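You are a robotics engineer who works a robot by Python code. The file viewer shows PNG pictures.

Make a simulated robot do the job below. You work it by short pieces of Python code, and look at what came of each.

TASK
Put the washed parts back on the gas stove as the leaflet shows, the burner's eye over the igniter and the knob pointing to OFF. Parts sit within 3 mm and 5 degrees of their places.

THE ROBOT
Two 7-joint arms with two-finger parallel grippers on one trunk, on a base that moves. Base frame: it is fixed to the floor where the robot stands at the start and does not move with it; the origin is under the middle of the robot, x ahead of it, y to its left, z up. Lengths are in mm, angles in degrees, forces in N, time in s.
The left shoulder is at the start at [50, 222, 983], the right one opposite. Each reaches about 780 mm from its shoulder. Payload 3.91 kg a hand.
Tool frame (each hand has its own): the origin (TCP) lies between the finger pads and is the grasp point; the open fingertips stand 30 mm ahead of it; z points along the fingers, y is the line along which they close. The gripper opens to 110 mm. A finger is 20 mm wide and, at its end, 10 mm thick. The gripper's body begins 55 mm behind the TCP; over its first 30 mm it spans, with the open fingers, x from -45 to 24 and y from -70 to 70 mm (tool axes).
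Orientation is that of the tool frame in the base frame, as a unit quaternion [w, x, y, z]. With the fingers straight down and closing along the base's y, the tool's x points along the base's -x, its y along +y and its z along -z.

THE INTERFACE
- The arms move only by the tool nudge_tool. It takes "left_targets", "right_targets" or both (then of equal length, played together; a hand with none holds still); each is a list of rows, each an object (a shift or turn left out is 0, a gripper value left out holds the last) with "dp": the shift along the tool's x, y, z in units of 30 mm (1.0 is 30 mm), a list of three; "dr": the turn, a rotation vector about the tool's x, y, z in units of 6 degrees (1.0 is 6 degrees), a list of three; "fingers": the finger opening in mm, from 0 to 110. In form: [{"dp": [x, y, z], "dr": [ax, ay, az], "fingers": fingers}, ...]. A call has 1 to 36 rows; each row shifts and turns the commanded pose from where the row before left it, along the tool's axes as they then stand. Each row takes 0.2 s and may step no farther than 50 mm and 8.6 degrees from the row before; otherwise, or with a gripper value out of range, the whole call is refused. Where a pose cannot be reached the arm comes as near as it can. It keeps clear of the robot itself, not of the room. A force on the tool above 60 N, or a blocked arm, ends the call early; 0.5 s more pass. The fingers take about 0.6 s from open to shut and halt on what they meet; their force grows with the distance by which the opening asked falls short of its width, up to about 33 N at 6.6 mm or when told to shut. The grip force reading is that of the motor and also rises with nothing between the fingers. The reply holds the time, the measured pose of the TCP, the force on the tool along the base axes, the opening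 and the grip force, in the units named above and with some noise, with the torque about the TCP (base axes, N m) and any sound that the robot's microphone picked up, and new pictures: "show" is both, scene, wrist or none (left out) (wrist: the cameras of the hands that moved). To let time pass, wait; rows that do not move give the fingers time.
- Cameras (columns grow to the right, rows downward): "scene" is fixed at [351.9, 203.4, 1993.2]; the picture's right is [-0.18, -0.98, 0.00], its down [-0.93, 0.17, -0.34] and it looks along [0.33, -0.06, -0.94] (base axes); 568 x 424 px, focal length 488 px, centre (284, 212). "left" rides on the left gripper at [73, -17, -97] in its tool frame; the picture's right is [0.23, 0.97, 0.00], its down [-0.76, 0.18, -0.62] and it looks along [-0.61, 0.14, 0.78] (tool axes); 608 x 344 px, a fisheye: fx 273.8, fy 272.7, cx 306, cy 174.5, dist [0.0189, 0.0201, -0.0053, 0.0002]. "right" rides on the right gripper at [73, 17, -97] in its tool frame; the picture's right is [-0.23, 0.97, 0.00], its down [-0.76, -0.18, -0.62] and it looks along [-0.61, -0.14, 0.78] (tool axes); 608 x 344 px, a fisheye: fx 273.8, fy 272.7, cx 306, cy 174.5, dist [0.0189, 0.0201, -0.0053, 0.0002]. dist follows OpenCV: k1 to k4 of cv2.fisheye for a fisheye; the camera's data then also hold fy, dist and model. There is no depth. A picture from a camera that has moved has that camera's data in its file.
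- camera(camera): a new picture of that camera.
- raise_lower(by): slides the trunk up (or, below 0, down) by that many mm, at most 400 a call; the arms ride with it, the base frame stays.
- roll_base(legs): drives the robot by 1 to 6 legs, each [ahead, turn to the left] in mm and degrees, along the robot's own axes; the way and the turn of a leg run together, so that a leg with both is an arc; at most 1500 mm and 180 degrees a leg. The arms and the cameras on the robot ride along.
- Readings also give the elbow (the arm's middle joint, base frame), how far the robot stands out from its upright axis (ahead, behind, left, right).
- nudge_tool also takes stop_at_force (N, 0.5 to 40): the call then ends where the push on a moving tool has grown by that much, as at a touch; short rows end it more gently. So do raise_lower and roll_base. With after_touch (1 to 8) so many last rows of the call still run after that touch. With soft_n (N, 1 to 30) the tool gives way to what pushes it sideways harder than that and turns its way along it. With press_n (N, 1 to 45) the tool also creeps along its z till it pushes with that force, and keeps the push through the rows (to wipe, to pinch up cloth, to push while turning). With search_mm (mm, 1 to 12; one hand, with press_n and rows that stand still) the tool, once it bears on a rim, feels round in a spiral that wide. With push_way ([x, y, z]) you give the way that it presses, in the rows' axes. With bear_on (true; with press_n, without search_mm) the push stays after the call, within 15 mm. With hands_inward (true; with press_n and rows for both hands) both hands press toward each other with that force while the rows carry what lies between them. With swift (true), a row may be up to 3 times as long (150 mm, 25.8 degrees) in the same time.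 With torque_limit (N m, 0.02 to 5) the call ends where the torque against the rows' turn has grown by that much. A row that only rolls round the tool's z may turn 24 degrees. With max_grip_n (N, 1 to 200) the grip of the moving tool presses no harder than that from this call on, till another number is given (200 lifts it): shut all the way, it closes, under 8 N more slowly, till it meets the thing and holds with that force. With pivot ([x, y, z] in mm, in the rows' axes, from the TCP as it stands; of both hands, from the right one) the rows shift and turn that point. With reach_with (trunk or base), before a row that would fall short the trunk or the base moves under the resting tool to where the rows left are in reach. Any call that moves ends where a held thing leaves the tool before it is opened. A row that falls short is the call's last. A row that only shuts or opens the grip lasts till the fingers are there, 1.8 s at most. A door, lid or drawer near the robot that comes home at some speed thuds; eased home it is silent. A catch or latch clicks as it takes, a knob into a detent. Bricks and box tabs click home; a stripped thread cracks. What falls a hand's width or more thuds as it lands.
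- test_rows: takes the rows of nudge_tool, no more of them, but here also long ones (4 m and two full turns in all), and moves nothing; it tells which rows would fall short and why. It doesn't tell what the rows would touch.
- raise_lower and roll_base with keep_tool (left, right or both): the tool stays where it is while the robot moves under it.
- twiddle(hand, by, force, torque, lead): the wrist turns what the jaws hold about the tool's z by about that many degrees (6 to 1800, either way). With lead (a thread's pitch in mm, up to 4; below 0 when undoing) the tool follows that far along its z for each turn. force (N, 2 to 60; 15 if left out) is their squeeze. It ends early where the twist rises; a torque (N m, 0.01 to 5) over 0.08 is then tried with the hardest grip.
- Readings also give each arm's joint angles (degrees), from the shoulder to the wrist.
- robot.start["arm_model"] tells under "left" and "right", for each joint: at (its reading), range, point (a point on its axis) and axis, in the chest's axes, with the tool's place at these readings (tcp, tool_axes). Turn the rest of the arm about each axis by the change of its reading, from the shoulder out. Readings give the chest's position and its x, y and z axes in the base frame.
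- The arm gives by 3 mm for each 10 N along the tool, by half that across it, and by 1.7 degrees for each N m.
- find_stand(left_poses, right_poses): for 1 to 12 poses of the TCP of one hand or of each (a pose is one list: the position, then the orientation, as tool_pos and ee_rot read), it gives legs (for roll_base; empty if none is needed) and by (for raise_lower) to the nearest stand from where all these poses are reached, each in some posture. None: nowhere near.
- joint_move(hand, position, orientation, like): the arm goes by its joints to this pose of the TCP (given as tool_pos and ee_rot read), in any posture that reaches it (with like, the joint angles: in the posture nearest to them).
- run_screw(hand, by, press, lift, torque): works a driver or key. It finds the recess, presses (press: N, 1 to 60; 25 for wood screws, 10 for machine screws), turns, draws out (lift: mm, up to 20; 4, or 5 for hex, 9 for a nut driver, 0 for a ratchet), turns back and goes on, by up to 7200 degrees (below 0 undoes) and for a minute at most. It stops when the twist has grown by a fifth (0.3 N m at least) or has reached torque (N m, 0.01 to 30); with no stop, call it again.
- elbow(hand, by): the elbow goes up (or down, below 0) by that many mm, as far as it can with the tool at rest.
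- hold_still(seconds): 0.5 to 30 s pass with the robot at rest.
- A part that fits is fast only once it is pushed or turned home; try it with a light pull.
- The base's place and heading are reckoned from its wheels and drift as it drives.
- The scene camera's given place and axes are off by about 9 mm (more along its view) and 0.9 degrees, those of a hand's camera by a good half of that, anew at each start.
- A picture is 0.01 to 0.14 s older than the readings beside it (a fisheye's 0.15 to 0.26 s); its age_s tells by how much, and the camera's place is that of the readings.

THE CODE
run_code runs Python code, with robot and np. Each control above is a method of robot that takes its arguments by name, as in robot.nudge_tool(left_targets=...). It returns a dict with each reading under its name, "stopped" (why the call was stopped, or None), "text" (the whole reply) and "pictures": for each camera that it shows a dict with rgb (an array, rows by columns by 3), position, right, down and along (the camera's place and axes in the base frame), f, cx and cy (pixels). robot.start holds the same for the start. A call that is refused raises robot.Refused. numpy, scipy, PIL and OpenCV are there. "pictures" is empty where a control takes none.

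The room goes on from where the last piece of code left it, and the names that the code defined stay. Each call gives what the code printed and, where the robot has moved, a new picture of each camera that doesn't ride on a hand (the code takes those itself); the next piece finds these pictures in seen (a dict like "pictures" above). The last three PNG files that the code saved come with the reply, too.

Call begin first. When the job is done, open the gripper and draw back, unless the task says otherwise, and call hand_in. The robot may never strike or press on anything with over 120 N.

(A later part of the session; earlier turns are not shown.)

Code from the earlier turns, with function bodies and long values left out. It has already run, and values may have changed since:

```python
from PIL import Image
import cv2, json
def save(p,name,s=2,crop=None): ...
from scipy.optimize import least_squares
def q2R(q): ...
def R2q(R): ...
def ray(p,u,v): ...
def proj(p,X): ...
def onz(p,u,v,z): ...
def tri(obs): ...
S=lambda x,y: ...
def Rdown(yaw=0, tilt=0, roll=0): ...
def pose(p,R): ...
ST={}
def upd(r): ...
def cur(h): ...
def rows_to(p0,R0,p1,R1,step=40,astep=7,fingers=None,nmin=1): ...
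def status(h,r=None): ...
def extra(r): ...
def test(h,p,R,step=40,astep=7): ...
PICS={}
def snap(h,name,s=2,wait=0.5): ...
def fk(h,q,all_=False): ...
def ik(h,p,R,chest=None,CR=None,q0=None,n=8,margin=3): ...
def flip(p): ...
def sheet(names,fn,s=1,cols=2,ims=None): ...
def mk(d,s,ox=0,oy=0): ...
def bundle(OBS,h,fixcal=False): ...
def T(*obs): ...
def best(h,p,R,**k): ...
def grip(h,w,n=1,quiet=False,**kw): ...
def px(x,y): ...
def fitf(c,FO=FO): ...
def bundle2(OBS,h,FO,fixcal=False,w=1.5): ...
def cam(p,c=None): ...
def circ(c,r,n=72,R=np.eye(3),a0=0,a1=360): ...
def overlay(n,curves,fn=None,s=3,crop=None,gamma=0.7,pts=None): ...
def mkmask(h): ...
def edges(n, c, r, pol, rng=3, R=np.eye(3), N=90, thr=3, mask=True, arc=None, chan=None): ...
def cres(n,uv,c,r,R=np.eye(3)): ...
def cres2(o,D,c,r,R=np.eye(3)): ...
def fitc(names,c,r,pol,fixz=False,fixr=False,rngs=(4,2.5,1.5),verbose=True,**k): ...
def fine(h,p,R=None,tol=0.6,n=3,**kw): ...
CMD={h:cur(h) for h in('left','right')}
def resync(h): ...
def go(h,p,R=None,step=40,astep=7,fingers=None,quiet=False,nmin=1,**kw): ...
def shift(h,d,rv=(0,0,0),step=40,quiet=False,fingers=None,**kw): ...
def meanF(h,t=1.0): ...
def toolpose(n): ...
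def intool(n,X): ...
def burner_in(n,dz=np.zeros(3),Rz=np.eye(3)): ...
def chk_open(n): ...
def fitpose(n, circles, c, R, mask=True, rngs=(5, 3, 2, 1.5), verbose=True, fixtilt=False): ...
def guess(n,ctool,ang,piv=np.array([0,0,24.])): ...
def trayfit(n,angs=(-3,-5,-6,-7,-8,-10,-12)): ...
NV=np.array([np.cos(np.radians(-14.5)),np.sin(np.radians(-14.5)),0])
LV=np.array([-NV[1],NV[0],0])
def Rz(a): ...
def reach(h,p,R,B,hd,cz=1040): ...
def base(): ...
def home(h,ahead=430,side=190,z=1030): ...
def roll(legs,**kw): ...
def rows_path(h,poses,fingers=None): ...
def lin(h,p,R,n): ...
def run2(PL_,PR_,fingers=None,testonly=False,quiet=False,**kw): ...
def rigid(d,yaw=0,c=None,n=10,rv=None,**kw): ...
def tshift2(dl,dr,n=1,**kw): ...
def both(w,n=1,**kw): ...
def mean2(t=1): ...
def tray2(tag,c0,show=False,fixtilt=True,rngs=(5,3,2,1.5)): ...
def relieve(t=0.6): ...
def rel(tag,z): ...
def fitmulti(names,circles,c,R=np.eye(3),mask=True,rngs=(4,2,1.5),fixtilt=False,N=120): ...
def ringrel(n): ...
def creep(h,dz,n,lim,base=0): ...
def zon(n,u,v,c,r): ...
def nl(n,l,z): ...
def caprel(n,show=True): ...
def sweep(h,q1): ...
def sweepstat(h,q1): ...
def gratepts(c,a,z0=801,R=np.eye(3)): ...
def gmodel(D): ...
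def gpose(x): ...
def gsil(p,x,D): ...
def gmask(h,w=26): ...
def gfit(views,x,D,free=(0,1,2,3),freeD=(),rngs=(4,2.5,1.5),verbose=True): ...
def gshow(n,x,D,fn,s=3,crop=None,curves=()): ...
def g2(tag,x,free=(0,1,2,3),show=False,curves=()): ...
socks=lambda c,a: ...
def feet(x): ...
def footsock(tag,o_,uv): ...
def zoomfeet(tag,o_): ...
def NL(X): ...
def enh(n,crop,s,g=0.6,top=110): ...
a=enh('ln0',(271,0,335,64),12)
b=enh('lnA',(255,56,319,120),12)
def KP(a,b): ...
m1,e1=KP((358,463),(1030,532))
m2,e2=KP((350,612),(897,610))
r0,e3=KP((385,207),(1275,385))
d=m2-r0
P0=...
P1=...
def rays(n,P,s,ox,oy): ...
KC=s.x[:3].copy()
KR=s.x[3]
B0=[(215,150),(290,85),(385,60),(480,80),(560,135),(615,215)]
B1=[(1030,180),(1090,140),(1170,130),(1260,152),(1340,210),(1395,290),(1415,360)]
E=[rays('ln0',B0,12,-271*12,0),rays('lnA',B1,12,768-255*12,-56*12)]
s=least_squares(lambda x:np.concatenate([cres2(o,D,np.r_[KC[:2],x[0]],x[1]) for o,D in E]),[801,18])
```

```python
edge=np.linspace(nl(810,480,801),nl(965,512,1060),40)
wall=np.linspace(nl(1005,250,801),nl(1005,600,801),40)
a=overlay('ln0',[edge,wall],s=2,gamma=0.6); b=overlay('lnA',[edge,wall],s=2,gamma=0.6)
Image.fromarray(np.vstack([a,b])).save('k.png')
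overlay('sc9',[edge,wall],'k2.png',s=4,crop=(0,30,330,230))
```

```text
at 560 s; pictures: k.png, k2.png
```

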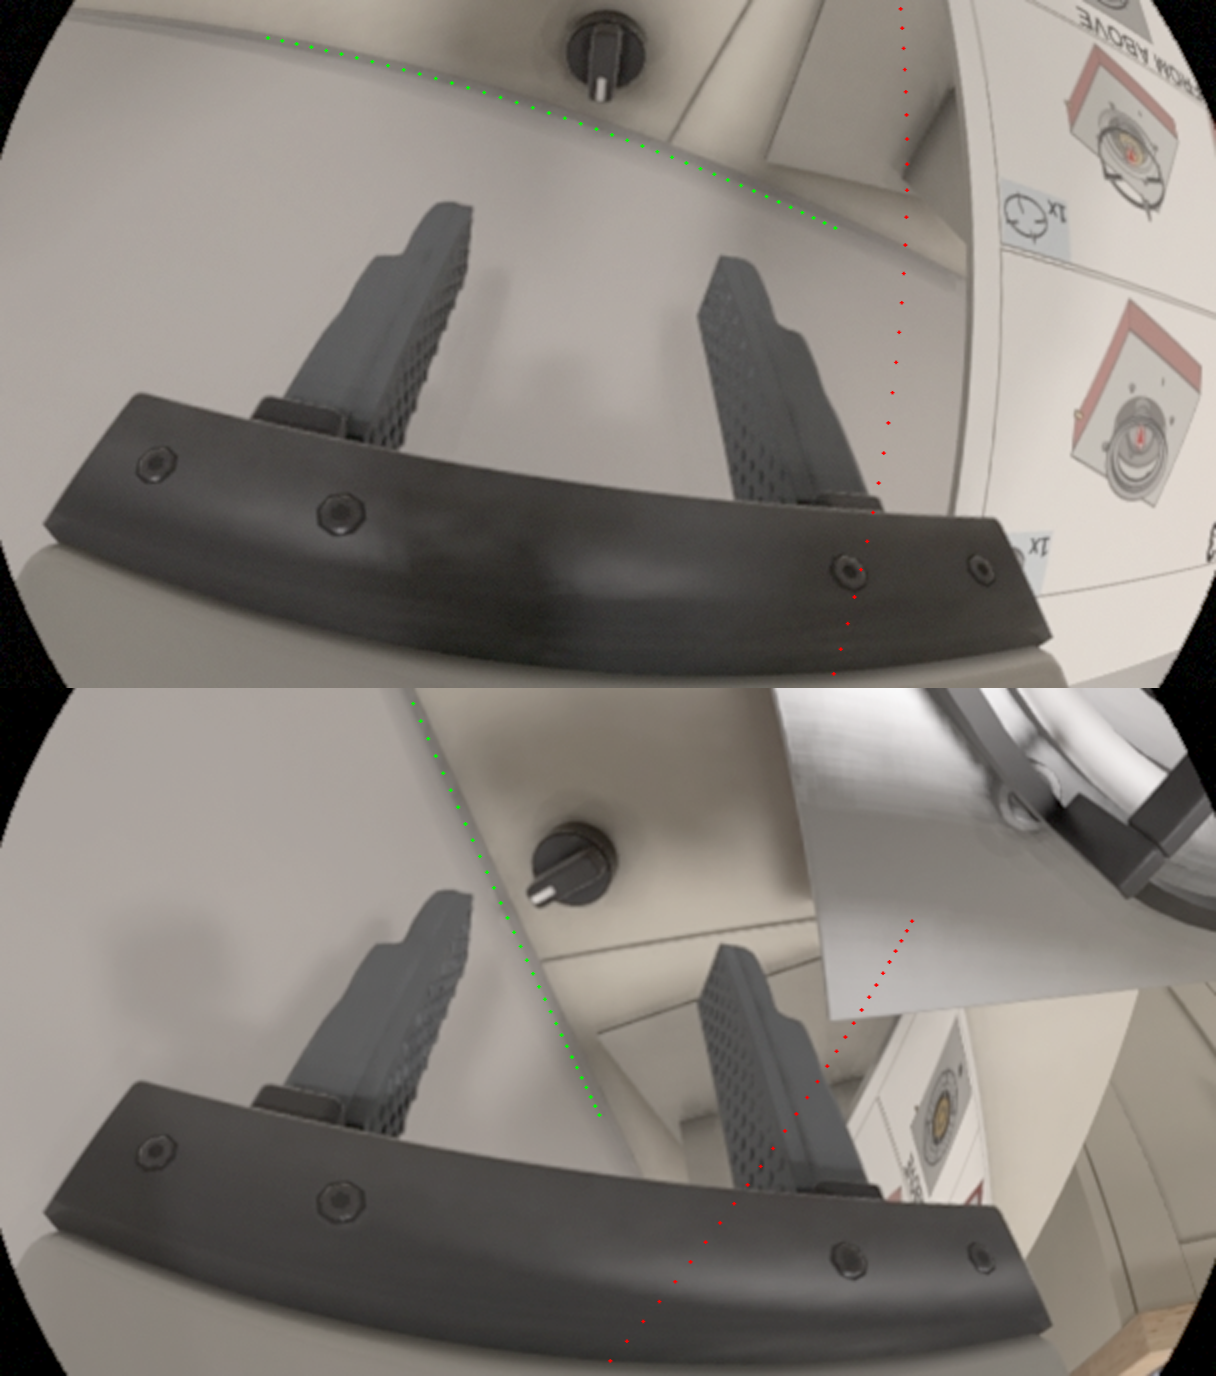

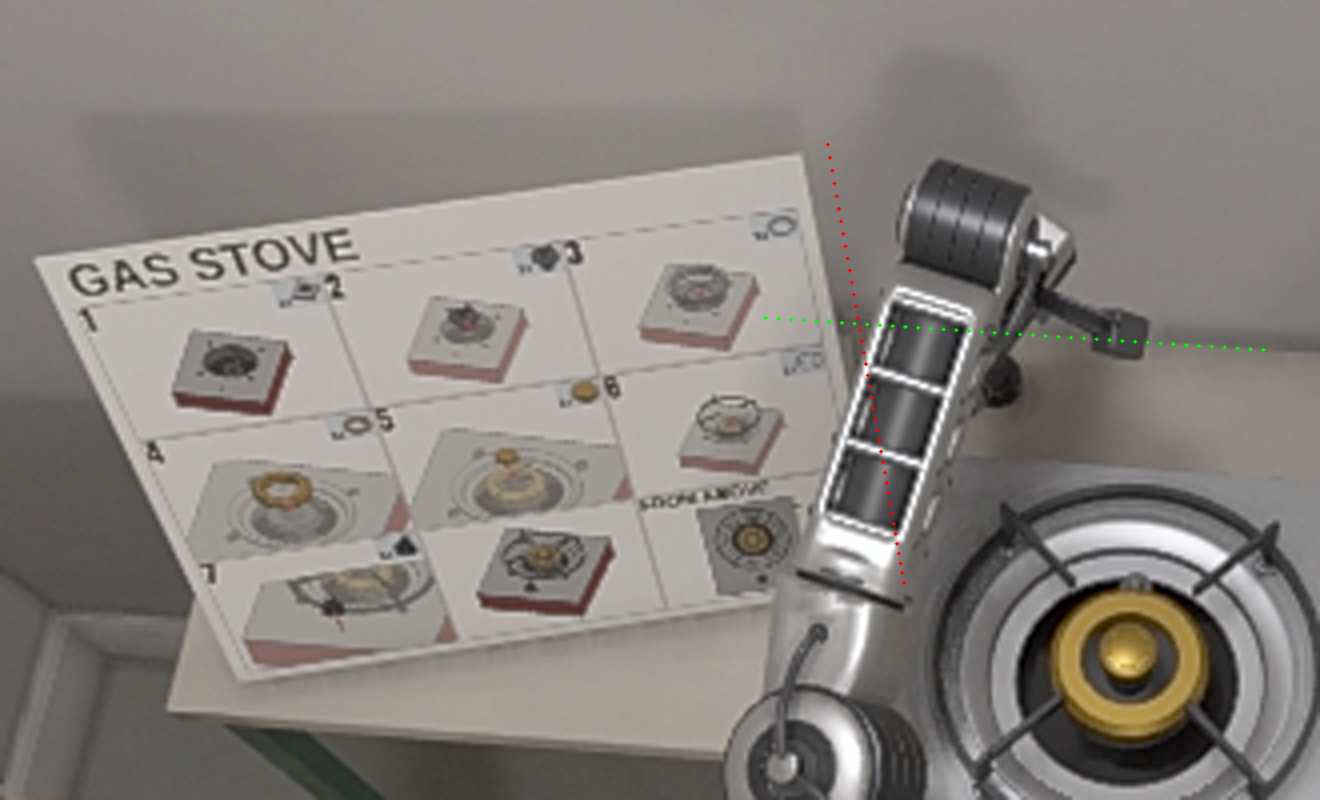

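```python
KH=2.6
for tilt in (15,18,20,24):
    Rk=Rdown(KH,tilt,0); Pk=np.r_[KC[:2],821.5]-25.2*Rk[:,2]+0.8*Rk[:,1]
    cs=[Pk+Rk@np.array([x,y,z]) for x in(-45,24) for y in(-70,70) for z in(-55,-85)]
    print(tilt,NL(Pk),'max n',max(c@NV for c in cs).round(1),'max l',max(c@LV for c in cs).round(1),'min z',min(c[2] for c in cs).round(1),best('left',Pk,Rk,n=1))
Rk=Rdown(KH,20,0); Pk=np.r_[KC[:2],821.5]-25.2*Rk[:,2]+0.8*Rk[:,1]
test('left',Pk,Rk)
print(ST['left_joint angles'],ST['left_elbow'],NL(np.array(ST['left_elbow'])),ST['chest position'],ST['trunk travel left (down, up)'])
```

```text
15 [950.8 424.6 845.8] max n 999.3 max l 500.1 min z 892.8 [(0.0, [72.0, 86.0, -72.0, 50.0, -97.0, 75.0, -155.0])]
18 [949.6 424.2 845.5] max n 994.8 max l 498.7 min z 890.4 [(0.0, [56.0, 88.0, -58.0, 56.0, -98.0, 72.0, -151.0])]
20 [948.8 424.  845.2] max n 991.8 max l 497.8 min z 888.7 [(0.0, [28.0, 90.0, -33.0, 59.0, -97.0, 69.0, -149.0])]
24 [947.2 423.5 844.5] max n 985.7 max l 495.9 min z 885.0 [(0.0, [54.0, 94.0, -62.0, 65.0, -98.0, 63.0, -144.0])]
every row is in reach
[116.9, 93.9, -95.4, 66.1, -103.9, 95.4, -107.2] [685.7, 292.4, 1041.1] [ 590.6  454.8 1041.1] [217.2, 58.1, 1042.0] [-283.0, 199.0]
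at 560 s; pictures: scene
```

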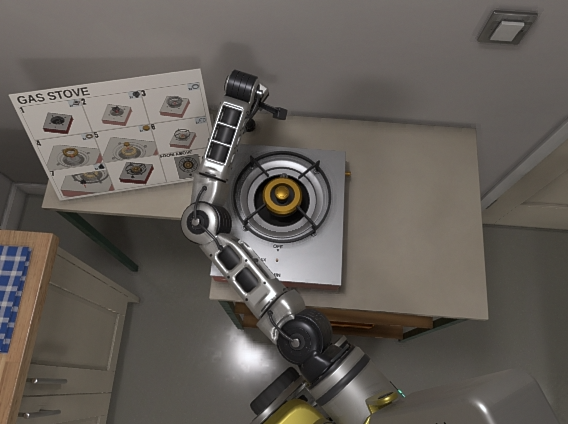

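```python
cl=cam('sc9'); t,R=toolpose('ln2'); C=cam('ln2')
lens=C['position']; box=np.array([lens+a*C['right']+b*C['down']-c*C['along'] for a in(-15,15) for b in(-15,15) for c in(0,25)])
overlay('sc9',[lens,box,t+R@np.array([0,0,-120.])],'k2.png',s=10,crop=(215,60,305,140))
ims=[]
for n in ['gg1','gg3']:
    C=cam(n+'l'); lens=C['position']; box=np.array([lens+a*C['right']+b*C['down']-c*C['along'] for a in(-15,15) for b in(-15,15) for c in(0,25)])
    ims.append(overlay(n+'r',[lens,box],s=2))
Image.fromarray(np.vstack(ims)).save('k.png')
Sc=np.array([773.7,122.8,0])
for hd,tilt in ((2.6,16),(-3,14),(-5,13),(-5,14),(-8,13),(-8,15)):
    Rk=Rdown(hd,tilt,0); Pk=np.r_[KC[:2],821.5]-25.2*Rk[:,2]+0.8*Rk[:,1]
    cs=[Pk+Rk@np.array([x,y,z]) for x in(-45,24) for y in(-70,70) for z in(-55,-85)]
    C=cam('ln2'); bx=np.array([Pk+Rk@(R.T@(C['position']+a*C['right']+b*C['down']-c*C['along']-t)) for a in(-15,15) for b in(-15,15) for c in(0,25)])
    print(hd,tilt,'max n',max(c@NV for c in cs).round(1),'cam min z',bx[:,2].min().round(1),'cam min r',np.linalg.norm((bx-Sc)[:,:2],axis=1).min().round(1),best('left',Pk,Rk,n=1))
```

```text
2.6 16 max n 997.8 cam min z 901.1 cam min r 139.1 [(0.0, [68.0, 87.0, -68.0, 52.0, -98.0, 74.0, -154.0])]
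-3 14 max n 994.8 cam min z 904.8 cam min r 143.0 [(0.0, [72.0, 85.0, -72.0, 48.0, -96.0, 76.0, -162.0])]
-5 13 max n 994.1 cam min z 906.6 cam min r 144.7 [(0.0, [75.0, 84.0, -74.0, 46.0, -95.0, 77.0, -166.0])]
-5 14 max n 992.6 cam min z 904.8 cam min r 143.0 [(0.0, [72.0, 85.0, -71.0, 48.0, -95.0, 76.0, -165.0])]
-8 13 max n 990.7 cam min z 906.6 cam min r 145.1 [(0.5, [91.0, 85.0, -94.0, 46.0, -90.0, 75.0, -169.0])]
-8 15 max n 987.6 cam min z 903.0 cam min r 141.8 [(0.0, [67.0, 86.0, -67.0, 49.0, -94.0, 74.0, -167.0])]
at 560 s; pictures: k2.png, k.png
```

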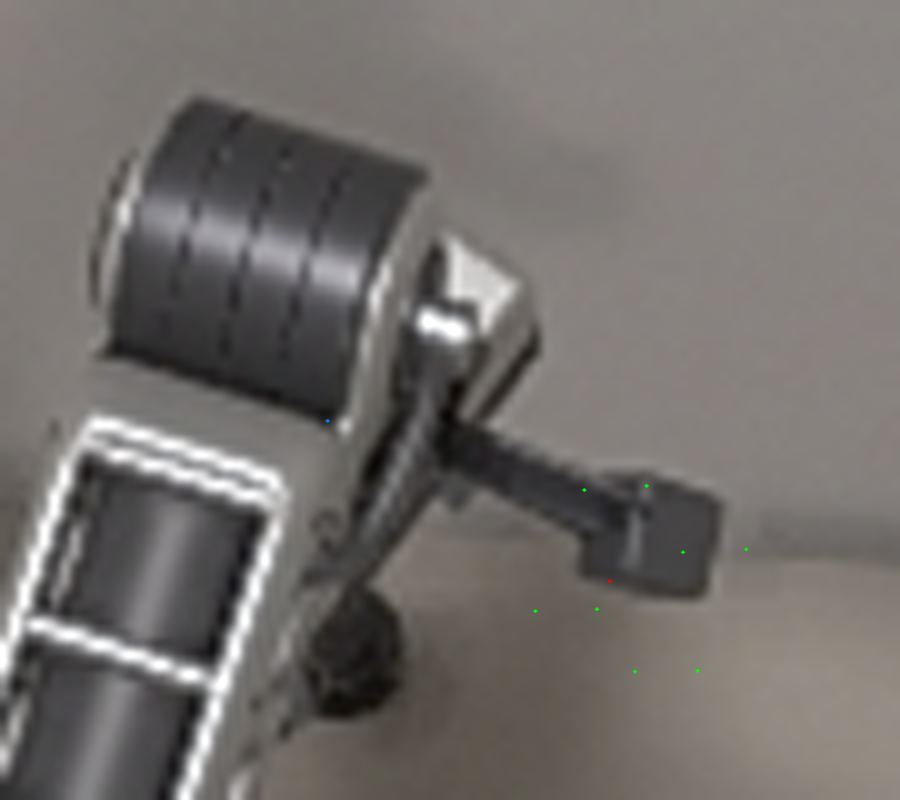

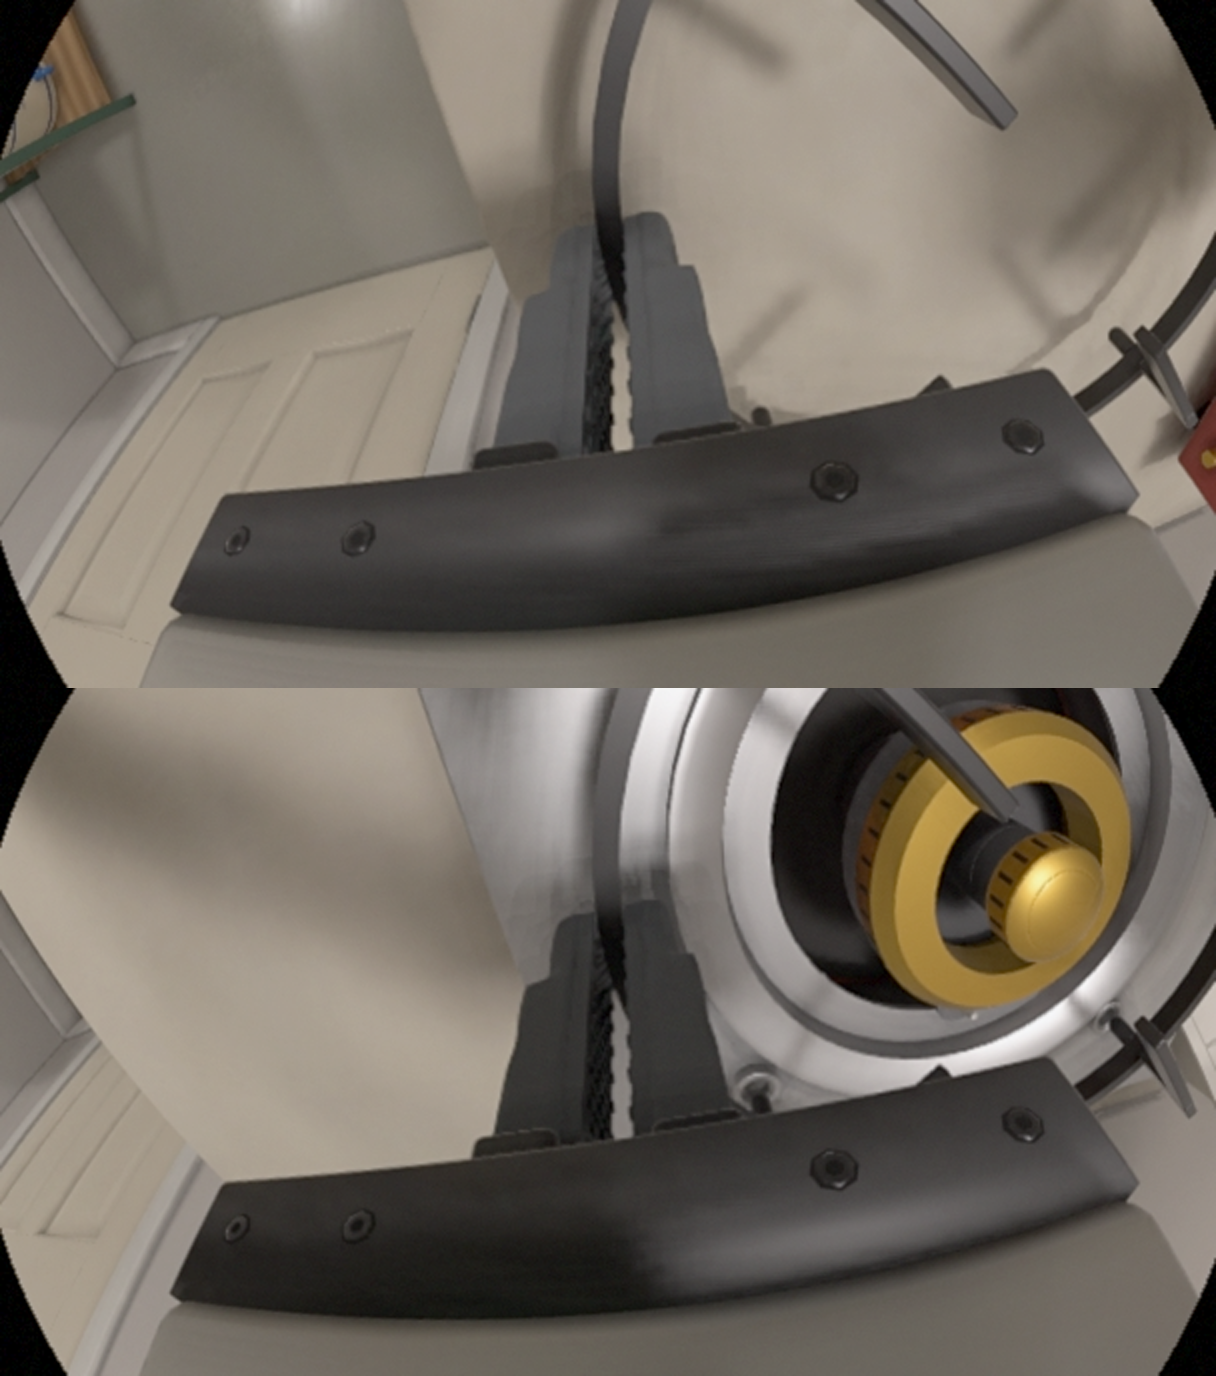

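```python
Rk=Rdown(0,15,0); Pk=np.r_[KC[:2],821.5]-25.2*Rk[:,2]+0.8*Rk[:,1]
go('left',nl(925,418,955),Rk,step=15,astep=5,fingers=40)
print(ST['left_joint angles'],NL(np.array(ST['left_elbow'])),ST['chest position'])
go('left',Pk+[0,0,55]-4*NV,Rk,step=8,stop_at_force=6)
print(ST['left_joint angles'],NL(np.array(ST['left_elbow'])),ST['chest position'])
snap('left','ln3',s=0)
overlay('ln3',[circ(KC,KR),np.linspace(r0,m2,12)],'k.png',s=2)
```

```text
left t 562.3 pos [998.5 172.9 955.5] z [ 0.26  0.   -0.97] x [-0.97  0.   -0.26] F [0.8, -0.6, 0.0] T [0.0, -0.04, 0.01] open 39.8 grip 0.1 q [113.8, 89.0, -91.9, 59.1, -107.8, 95.4, -155.9] 
[113.8, 89.0, -91.9, 59.1, -107.8, 95.4, -155.9] [ 605.3  440.1 1051.3] [217.2, 58.2, 1042.0]
left t 565.0 pos [1023.5  174.1  901.5] z [ 0.26  0.   -0.97] x [-0.97  0.   -0.26] F [0.5, 0.3, -0.4] T [0.06, -0.01, -0.03] open 39.8 grip 0.1 q [105.4, 86.4, -96.5, 50.7, -100.5, 83.7, -158.7] 
[105.4, 86.4, -96.5, 50.7, -100.5, 83.7, -158.7] [ 612.4  430.2 1046.4] [217.2, 58.1, 1042.0]
at 566 s; pictures: scene, k.png
```

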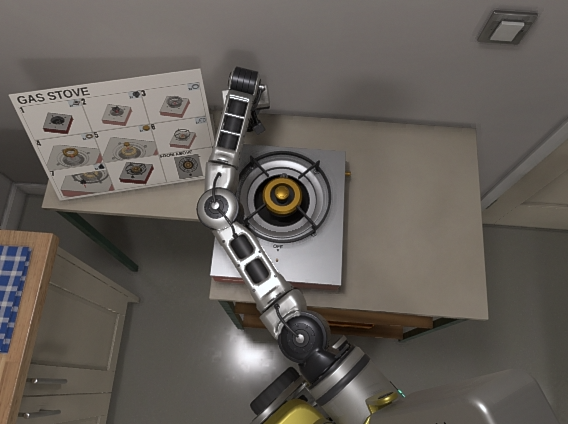

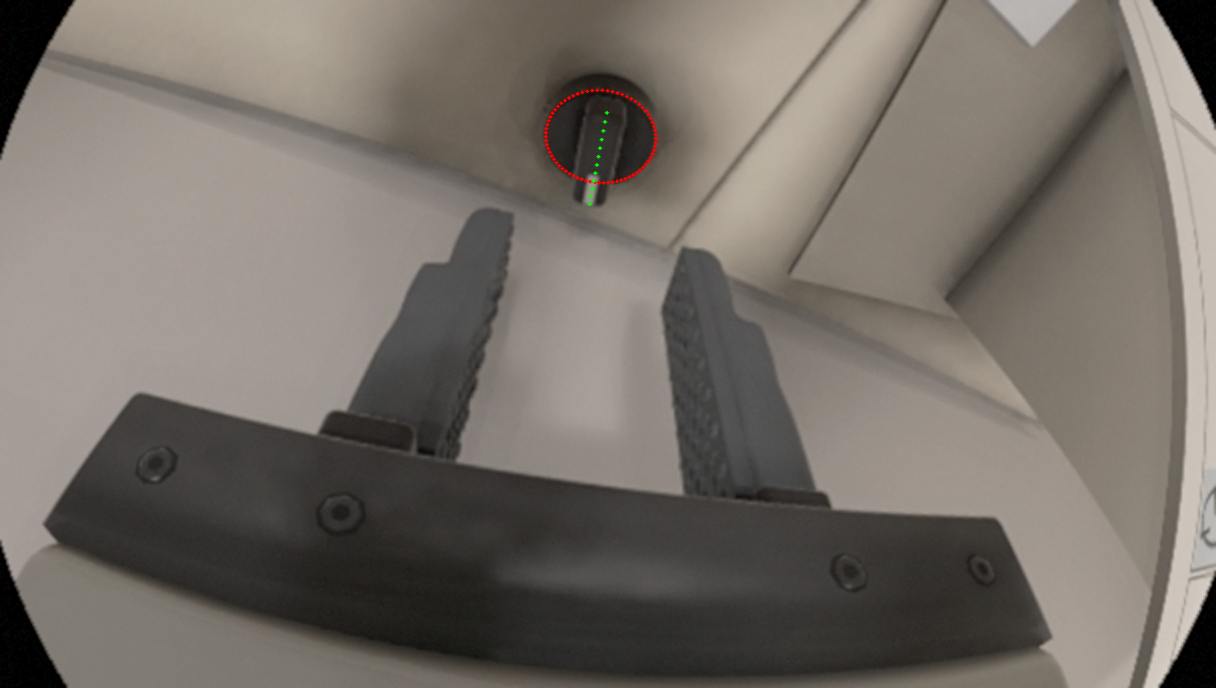

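```python
grip('left',26,quiet=True)
go('left',Pk+[0,0,16],Rk,step=5,stop_at_force=4)
print(NL(np.array(ST['left_elbow'])),ST['chest position'],meanF('left',0.6))
snap('left','ln4',s=0)
a=enh('ln4',(240,50,360,170),7); 
b=overlay('ln4',[circ(KC,KR),np.linspace(r0,m2,12)],s=7,crop=(240,50,360,170),gamma=.5)
Image.fromarray(np.hstack([a,b])).save('k.png')
c,r=fitc(['ln0','lnA','ln3','ln4'],KC,KR,1,rngs=(1.5,1),mask=False,thr=4)
```

```text
left t 568.2 pos [1026.1  174.1  862. ] z [ 0.26  0.   -0.97] x [-0.97  0.   -0.26] F [0.2, 0.4, 1.3] T [-0.02, 0.03, -0.02] open 26.0 grip 0.1 q [99.1, 86.3, -99.4, 50.0, -95.0, 76.4, -158.3] 
[ 614.9  424.9 1044.7] [217.1, 58.2, 1042.0] [-0.01  0.21 -0.25]
circle [1032.97  172.18  812.95] r 18.58 n [68, 59, 62, 50] med 0.29
at 569 s; pictures: scene, k.png
```

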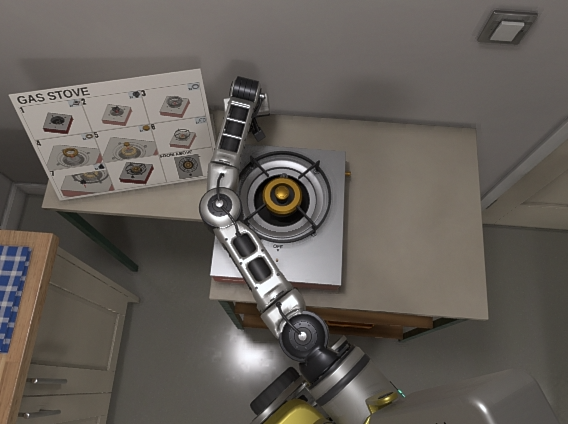

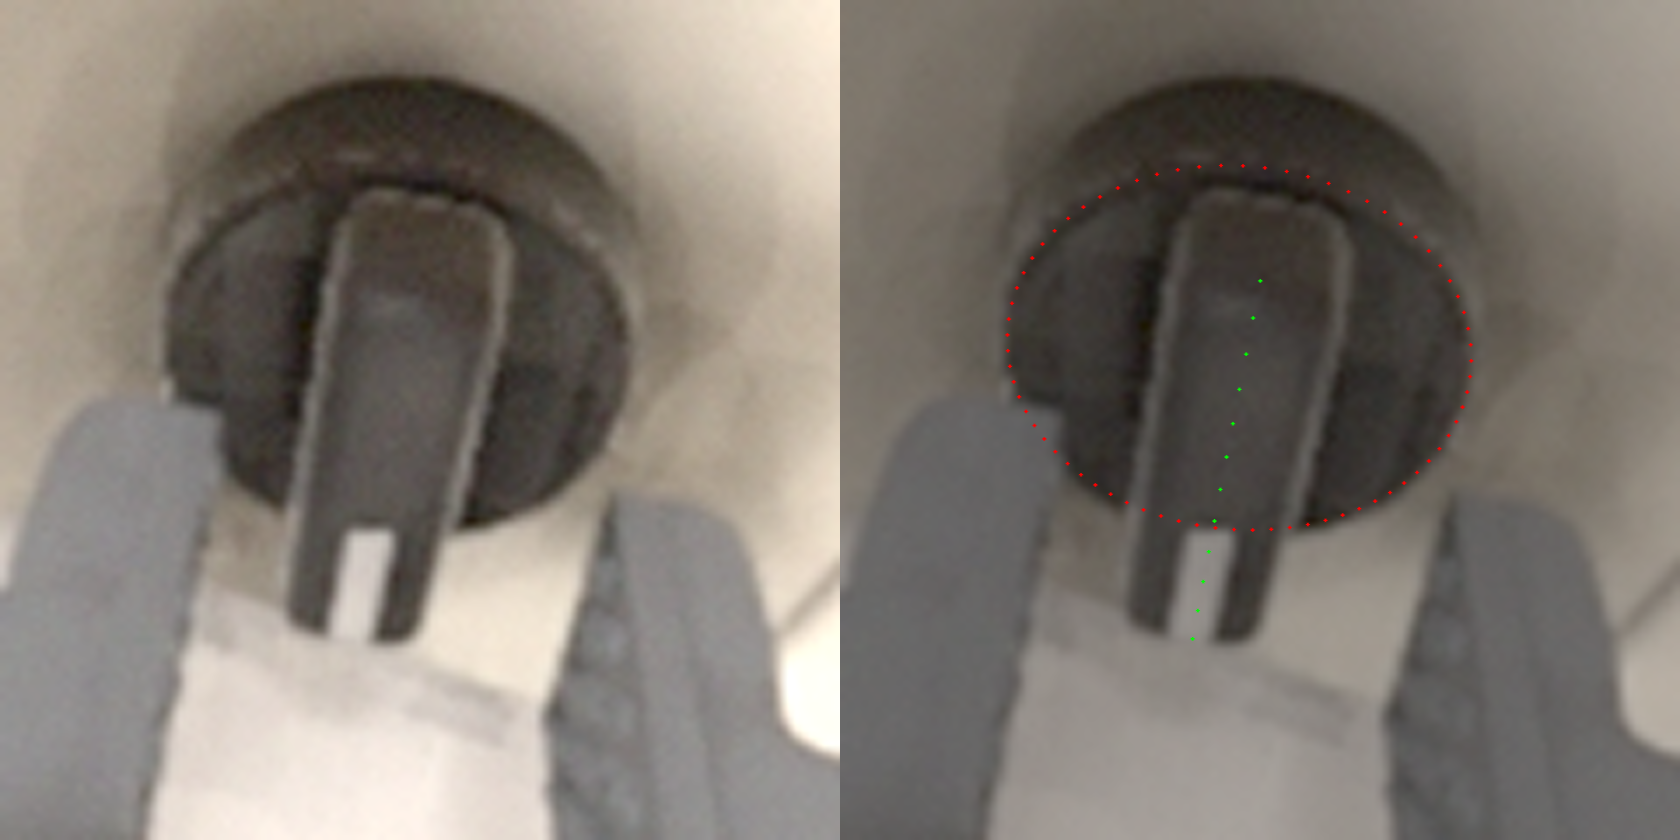

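```python
KC=np.array([1033.1,172.2,812.6]); KR=18.45
Rk=Rdown(1.5,15,0); Pk=np.r_[KC[:2],821.5]-25.2*Rk[:,2]+0.8*Rk[:,1]
go('left',Pk+[0,0,3],Rk,step=3,stop_at_force=4); print(meanF('left',0.5))
creep('left',1.0,3,1.5)
snap('left','ln5',s=0)
Image.fromarray(enh('ln5',(230,60,370,190),7)).save('k.png')
```

```text
left t 570.8 pos [1027.7  172.8  848.9] z [ 0.26  0.01 -0.96] x [-0.96 -0.03 -0.26] F [-0.1, -0.1, 0.3] T [0.01, 0.03, 0.02] open 26.0 grip 0.1 q [97.1, 86.4, -100.4, 50.8, -94.1, 73.8, -155.3] 
[ 0.08 -0.65 -0.19]
  cmd [1026.6  172.8  847.8] z 846.7 F [-0.12  0.05  0.25] T [-0.02, -0.03, -0.04]
  cmd [1026.6  172.8  846.8] z 846.2 F [-0.41  0.06  0.28] T [0.0, 0.01, 0.03]
  cmd [1026.6  172.8  845.8] z 844.8 F [-0.1  -0.02 -0.03] T [0.0, -0.02, -0.01]
at 575 s; pictures: scene, k.png
```

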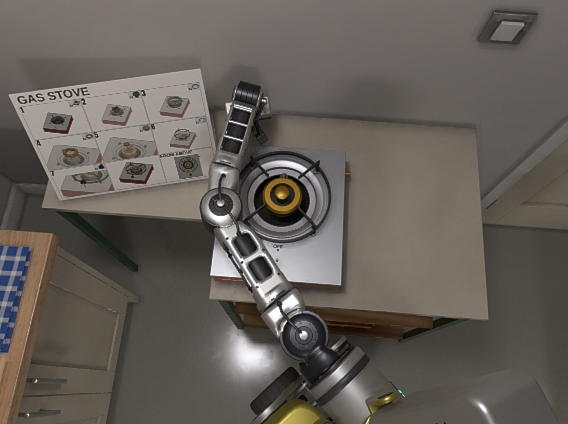

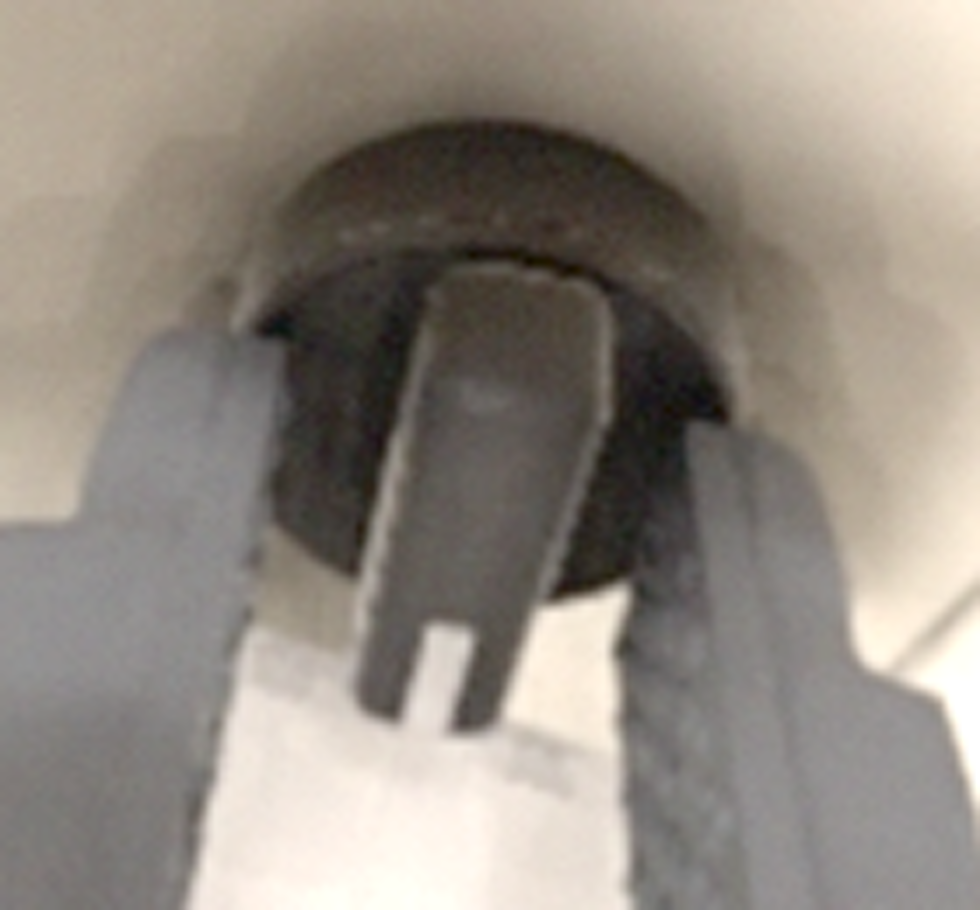

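```python
grip('left',16,n=2,quiet=True,max_grip_n=10)
grip('left',0,n=5,max_grip_n=10); print(meanF('left',0.5))
grip('left',0,n=4,max_grip_n=30); print(meanF('left',0.5))
snap('left','ln6',s=0)
a=enh('ln6',(230,60,370,190),6); b=overlay('ln6',[circ(KC,KR),circ(np.r_[KC[:2],800],KR)],s=6,crop=(230,60,370,190),gamma=.5)
Image.fromarray(np.hstack([a,b])).save('k.png')
```

```text
left t 577.3 pos [1027.8  172.4  844.9] z [ 0.26  0.01 -0.96] x [-0.96 -0.03 -0.26] F [1.2, 0.8, -0.4] T [0.0, -0.03, -0.01] open 11.2 grip 7.9 q [96.7, 86.3, -100.6, 51.0, -93.7, 73.3, -155.1] 
[-0.34  0.17  0.14]
left t 578.7 pos [1027.8  172.4  844.9] z [ 0.26  0.01 -0.96] x [-0.96 -0.03 -0.26] F [0.7, 0.6, 0.2] T [0.01, -0.03, 0.0] open 10.8 grip 33.0 q [96.7, 86.3, -100.6, 51.0, -93.7, 73.3, -155.1] 
[ 0.35 -0.13 -0.36]
at 580 s; pictures: scene, k.png
```

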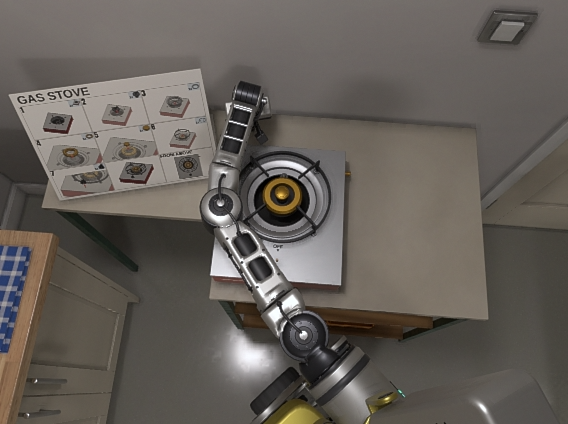

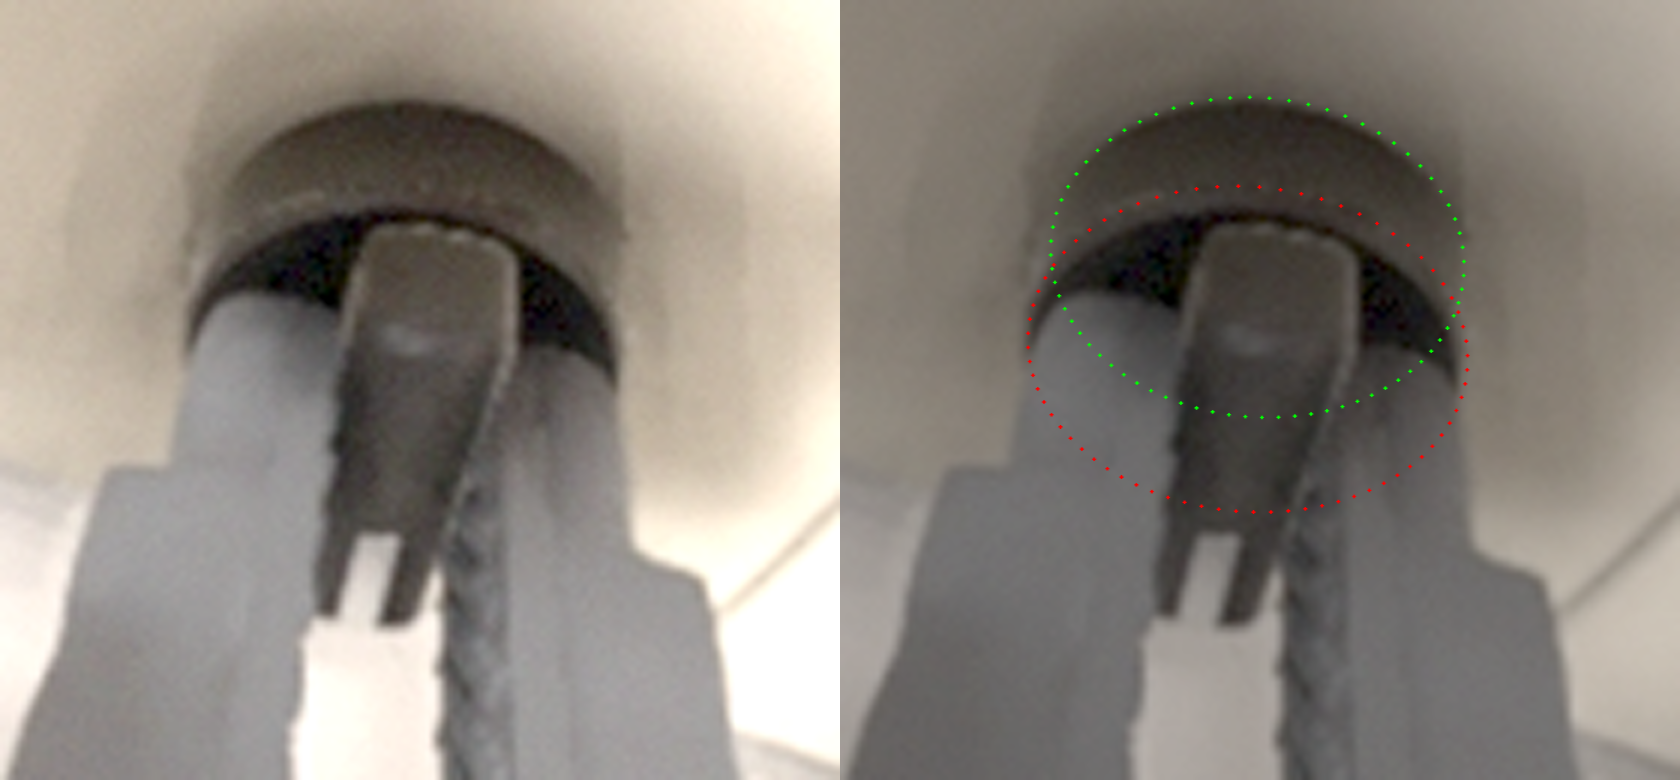

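```python
t6,R6=toolpose('ln6'); print(t6,CMD['left'][0])
KB_t=R6.T@(np.r_[KC[:2],801]-t6); KZ_t=R6.T@np.array([0,0,1.]); print('bottom centre in tool',KB_t,'up',KZ_t)
GRASP=(CMD['left'][0].copy(),CMD['left'][1].copy())
shift('left',(0,0,15),step=4); print(meanF('left',0.6))
snap('left','ln7',s=0)
shift('left',np.array([0,0,60])-6*NV,step=10,stop_at_force=8)
go('left',nl(925,415,1000),step=15)
snap('left','ln8',s=0)
print(NL(np.array(ST['left_elbow'])),ST['chest position'])
Image.fromarray(np.hstack([enh(n,(230,60,370,190),4) for n in ['ln6','ln7','ln8']])).save('k.png')
```

```text
[1028.24  172.54  845.58] [1026.56  172.83  845.84]
bottom centre in tool [ 7.11 -0.61 44.27] up [-0.26  0.   -0.96]
left t 580.9 pos [1027.5  173.4  859.3] z [ 0.26  0.01 -0.96] x [-0.96 -0.03 -0.26] F [-0.3, 0.2, 0.0] T [0.07, 0.0, 0.0] open 10.8 grip 33.0 q [98.3, 86.5, -98.9, 50.9, -95.6, 75.9, -155.6] 
[-0.12 -0.19 -0.02]
left t 584.9 pos [1021.4  175.8  918.8] z [ 0.26  0.01 -0.96] x [-0.96 -0.03 -0.26] F [-0.3, 0.0, 0.0] T [0.01, -0.01, 0.01] open 10.8 grip 32.8 q [105.1, 87.0, -91.7, 52.7, -103.9, 87.1, -156.2] 
left t 586.4 pos [1000.7  170.5 1000. ] z [ 0.26  0.01 -0.96] x [-0.96 -0.03 -0.26] F [0.5, -0.1, 0.6] T [-0.01, 0.02, -0.01] open 10.8 grip 32.9 q [113.8, 84.9, -82.7, 55.3, -113.9, 102.3, -156.5] 
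[ 614.9  424.6 1061. ] [217.2, 58.1, 1042.0]
at 587 s; pictures: scene, k.png
```

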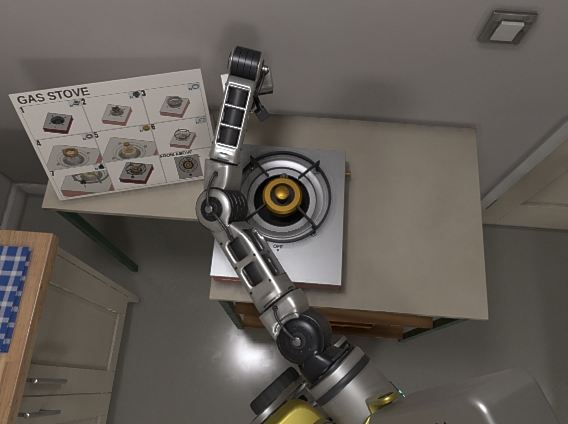

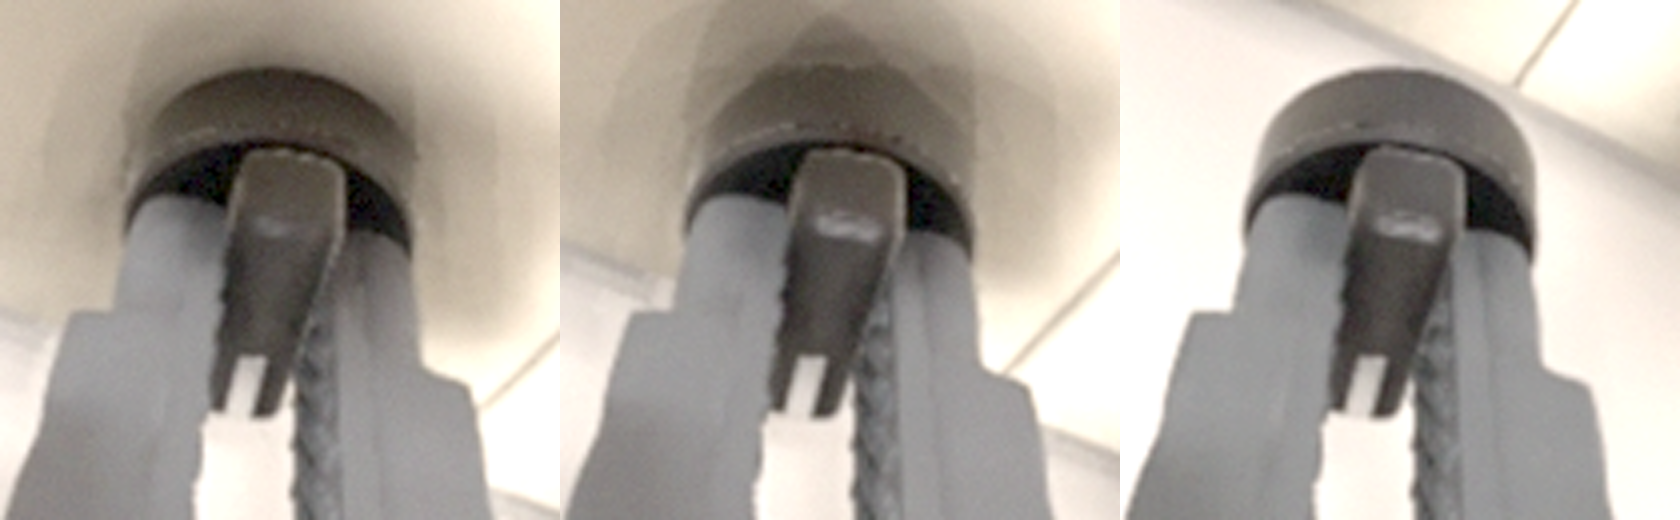

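```python
go('left',nl(770,390,1015),Rdown(-10,15,0),step=20,astep=4)
print(NL(np.array(ST['left_elbow'])),ST['chest position'],NL(cur('right')[0]),NL(np.array(ST['right_elbow'])),ST['stands out'])
r=roll([[0,42.9]],keep_tool='left'); print(r['text'][:600])
status('left',r); status('right',r); print(NL(cur('left')[0]),NL(cur('right')[0]),NL(np.array(ST['left_elbow'])))
```

```text
left t 589.0 pos [ 841.8  184.3 1014.2] z [ 0.26 -0.05 -0.96] x [-0.95  0.17 -0.26] F [-0.1, -0.4, 0.2] T [0.01, 0.01, 0.0] open 10.8 grip 33.1 q [109.8, 109.9, -71.7, 103.1, -99.1, 115.1, -145.6] 
[ 522.5  501.8 1019.1] [217.6, 57.4, 1043.6] [ 291.7 -436.4  987.5] [  24.7 -372.7 1092. ] [489.0, 293.0, 639.0, 535.0]
base [217.6  57.8] -15.5 n,l 196.2 110.4 chest z 1047.2 None
time_s: 596.1
left_tool_pos: [844.4, 173.1, 1013.9]
left_ee_rot: [0.129, 0.097, 0.987, -0.013]
left_ft_force: [-1.0, -0.1, 0.2]
left_ft_torque: [0.04, 0.0, -0.02]
left_opening: 10.8
left_grip_force: 32.9
left_joint angles: [99.9, 40.3, -76.2, 70.8, -98.1, 99.3, -146.4]
left_elbow: [596.0, 366.5, 1090.7]
right_tool_pos: [554.5, -384.3, 988.0]
right_ee_rot: [0.0, 0.223, 0.975, -0.001]
right_ft_force: [0.5, -0.6, -0.1]
right_ft_torque: [-0.02, 0.02, 0.03]
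right_opening: 109.7
right_grip_force: 0.1
right_joint angles: [106.5, 61.2, -87.1, 94.0, -80.8, 106.7, -135.5]
right_elbow: [285.4, -452.3, 10
left t 596.1 pos [ 844.4  173.1 1013.9] z [ 0.25 -0.05 -0.97] x [-0.95  0.19 -0.26] F [-1.0, -0.1, 0.2] T [0.04, 0.0, -0.02] open 10.8 grip 32.9 q [99.9, 40.3, -76.2, 70.8, -98.1, 99.3, -146.4] 
right t 596.1 pos [ 554.5 -384.3  988. ] z [-0. -0. -1.] x [-0.9   0.43 -0.  ] F [0.5, -0.6, -0.1] T [-0.02, 0.02, 0.03] open 109.7 grip 0.1 q [106.5, 61.2, -87.1, 94.0, -80.8, 106.7, -135.5] 
[ 774.2  379.  1013.9] [ 633.1 -233.2  988. ] [ 485.3  504.1 1090.7]
at 596 s; pictures: scene
```

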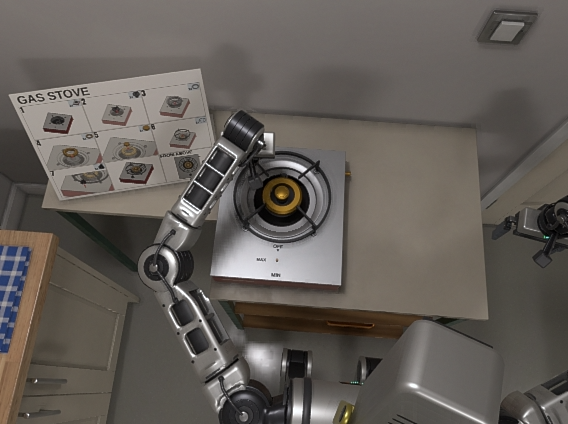

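```python
r=roll([[-90,0]]); print(NL(cur('left')[0]))
go('left',nl(590,330,1005),Rdown(-13.6,15,0),step=20,astep=4); print(NL(np.array(ST['left_elbow'])))
snap('left','lp0',s=0)
go('left',nl(570,280,985),Rdown(-13.6,15,0),step=15,astep=4)
snap('left','lp1',s=0)
ST0v=np.array([624.5,151.6,897]); 
Image.fromarray(np.vstack([overlay(n,[ST0v,circ(np.r_[773.8,115.5,939],116)],s=2,gamma=1) for n in ['lp0','lp1']])).save('k.png')
```

```text
base [133.7  81.1] -15.6 n,l 109.1 112.0 chest z 1045.9 None
[ 686.4  380.4 1014.2]
left t 599.7 pos [ 655.1  172.6 1004.6] z [ 0.25 -0.06 -0.97] x [-0.94  0.23 -0.26] F [0.1, -0.1, 0.2] T [-0.01, 0.03, 0.02] open 10.8 grip 33.2 q [98.2, 48.4, -73.4, 100.3, -92.8, 102.8, -126.9] 
[ 378.9  540.  1084.6]
left t 601.5 pos [621.6 129.2 984.8] z [ 0.25 -0.06 -0.97] x [-0.94  0.22 -0.26] F [-0.2, 0.1, -0.9] T [-0.04, 0.02, 0.0] open 10.8 grip 32.5 q [96.3, 44.1, -74.1, 106.7, -93.4, 101.5, -116.4]
at 602 s; pictures: scene, k.png
```

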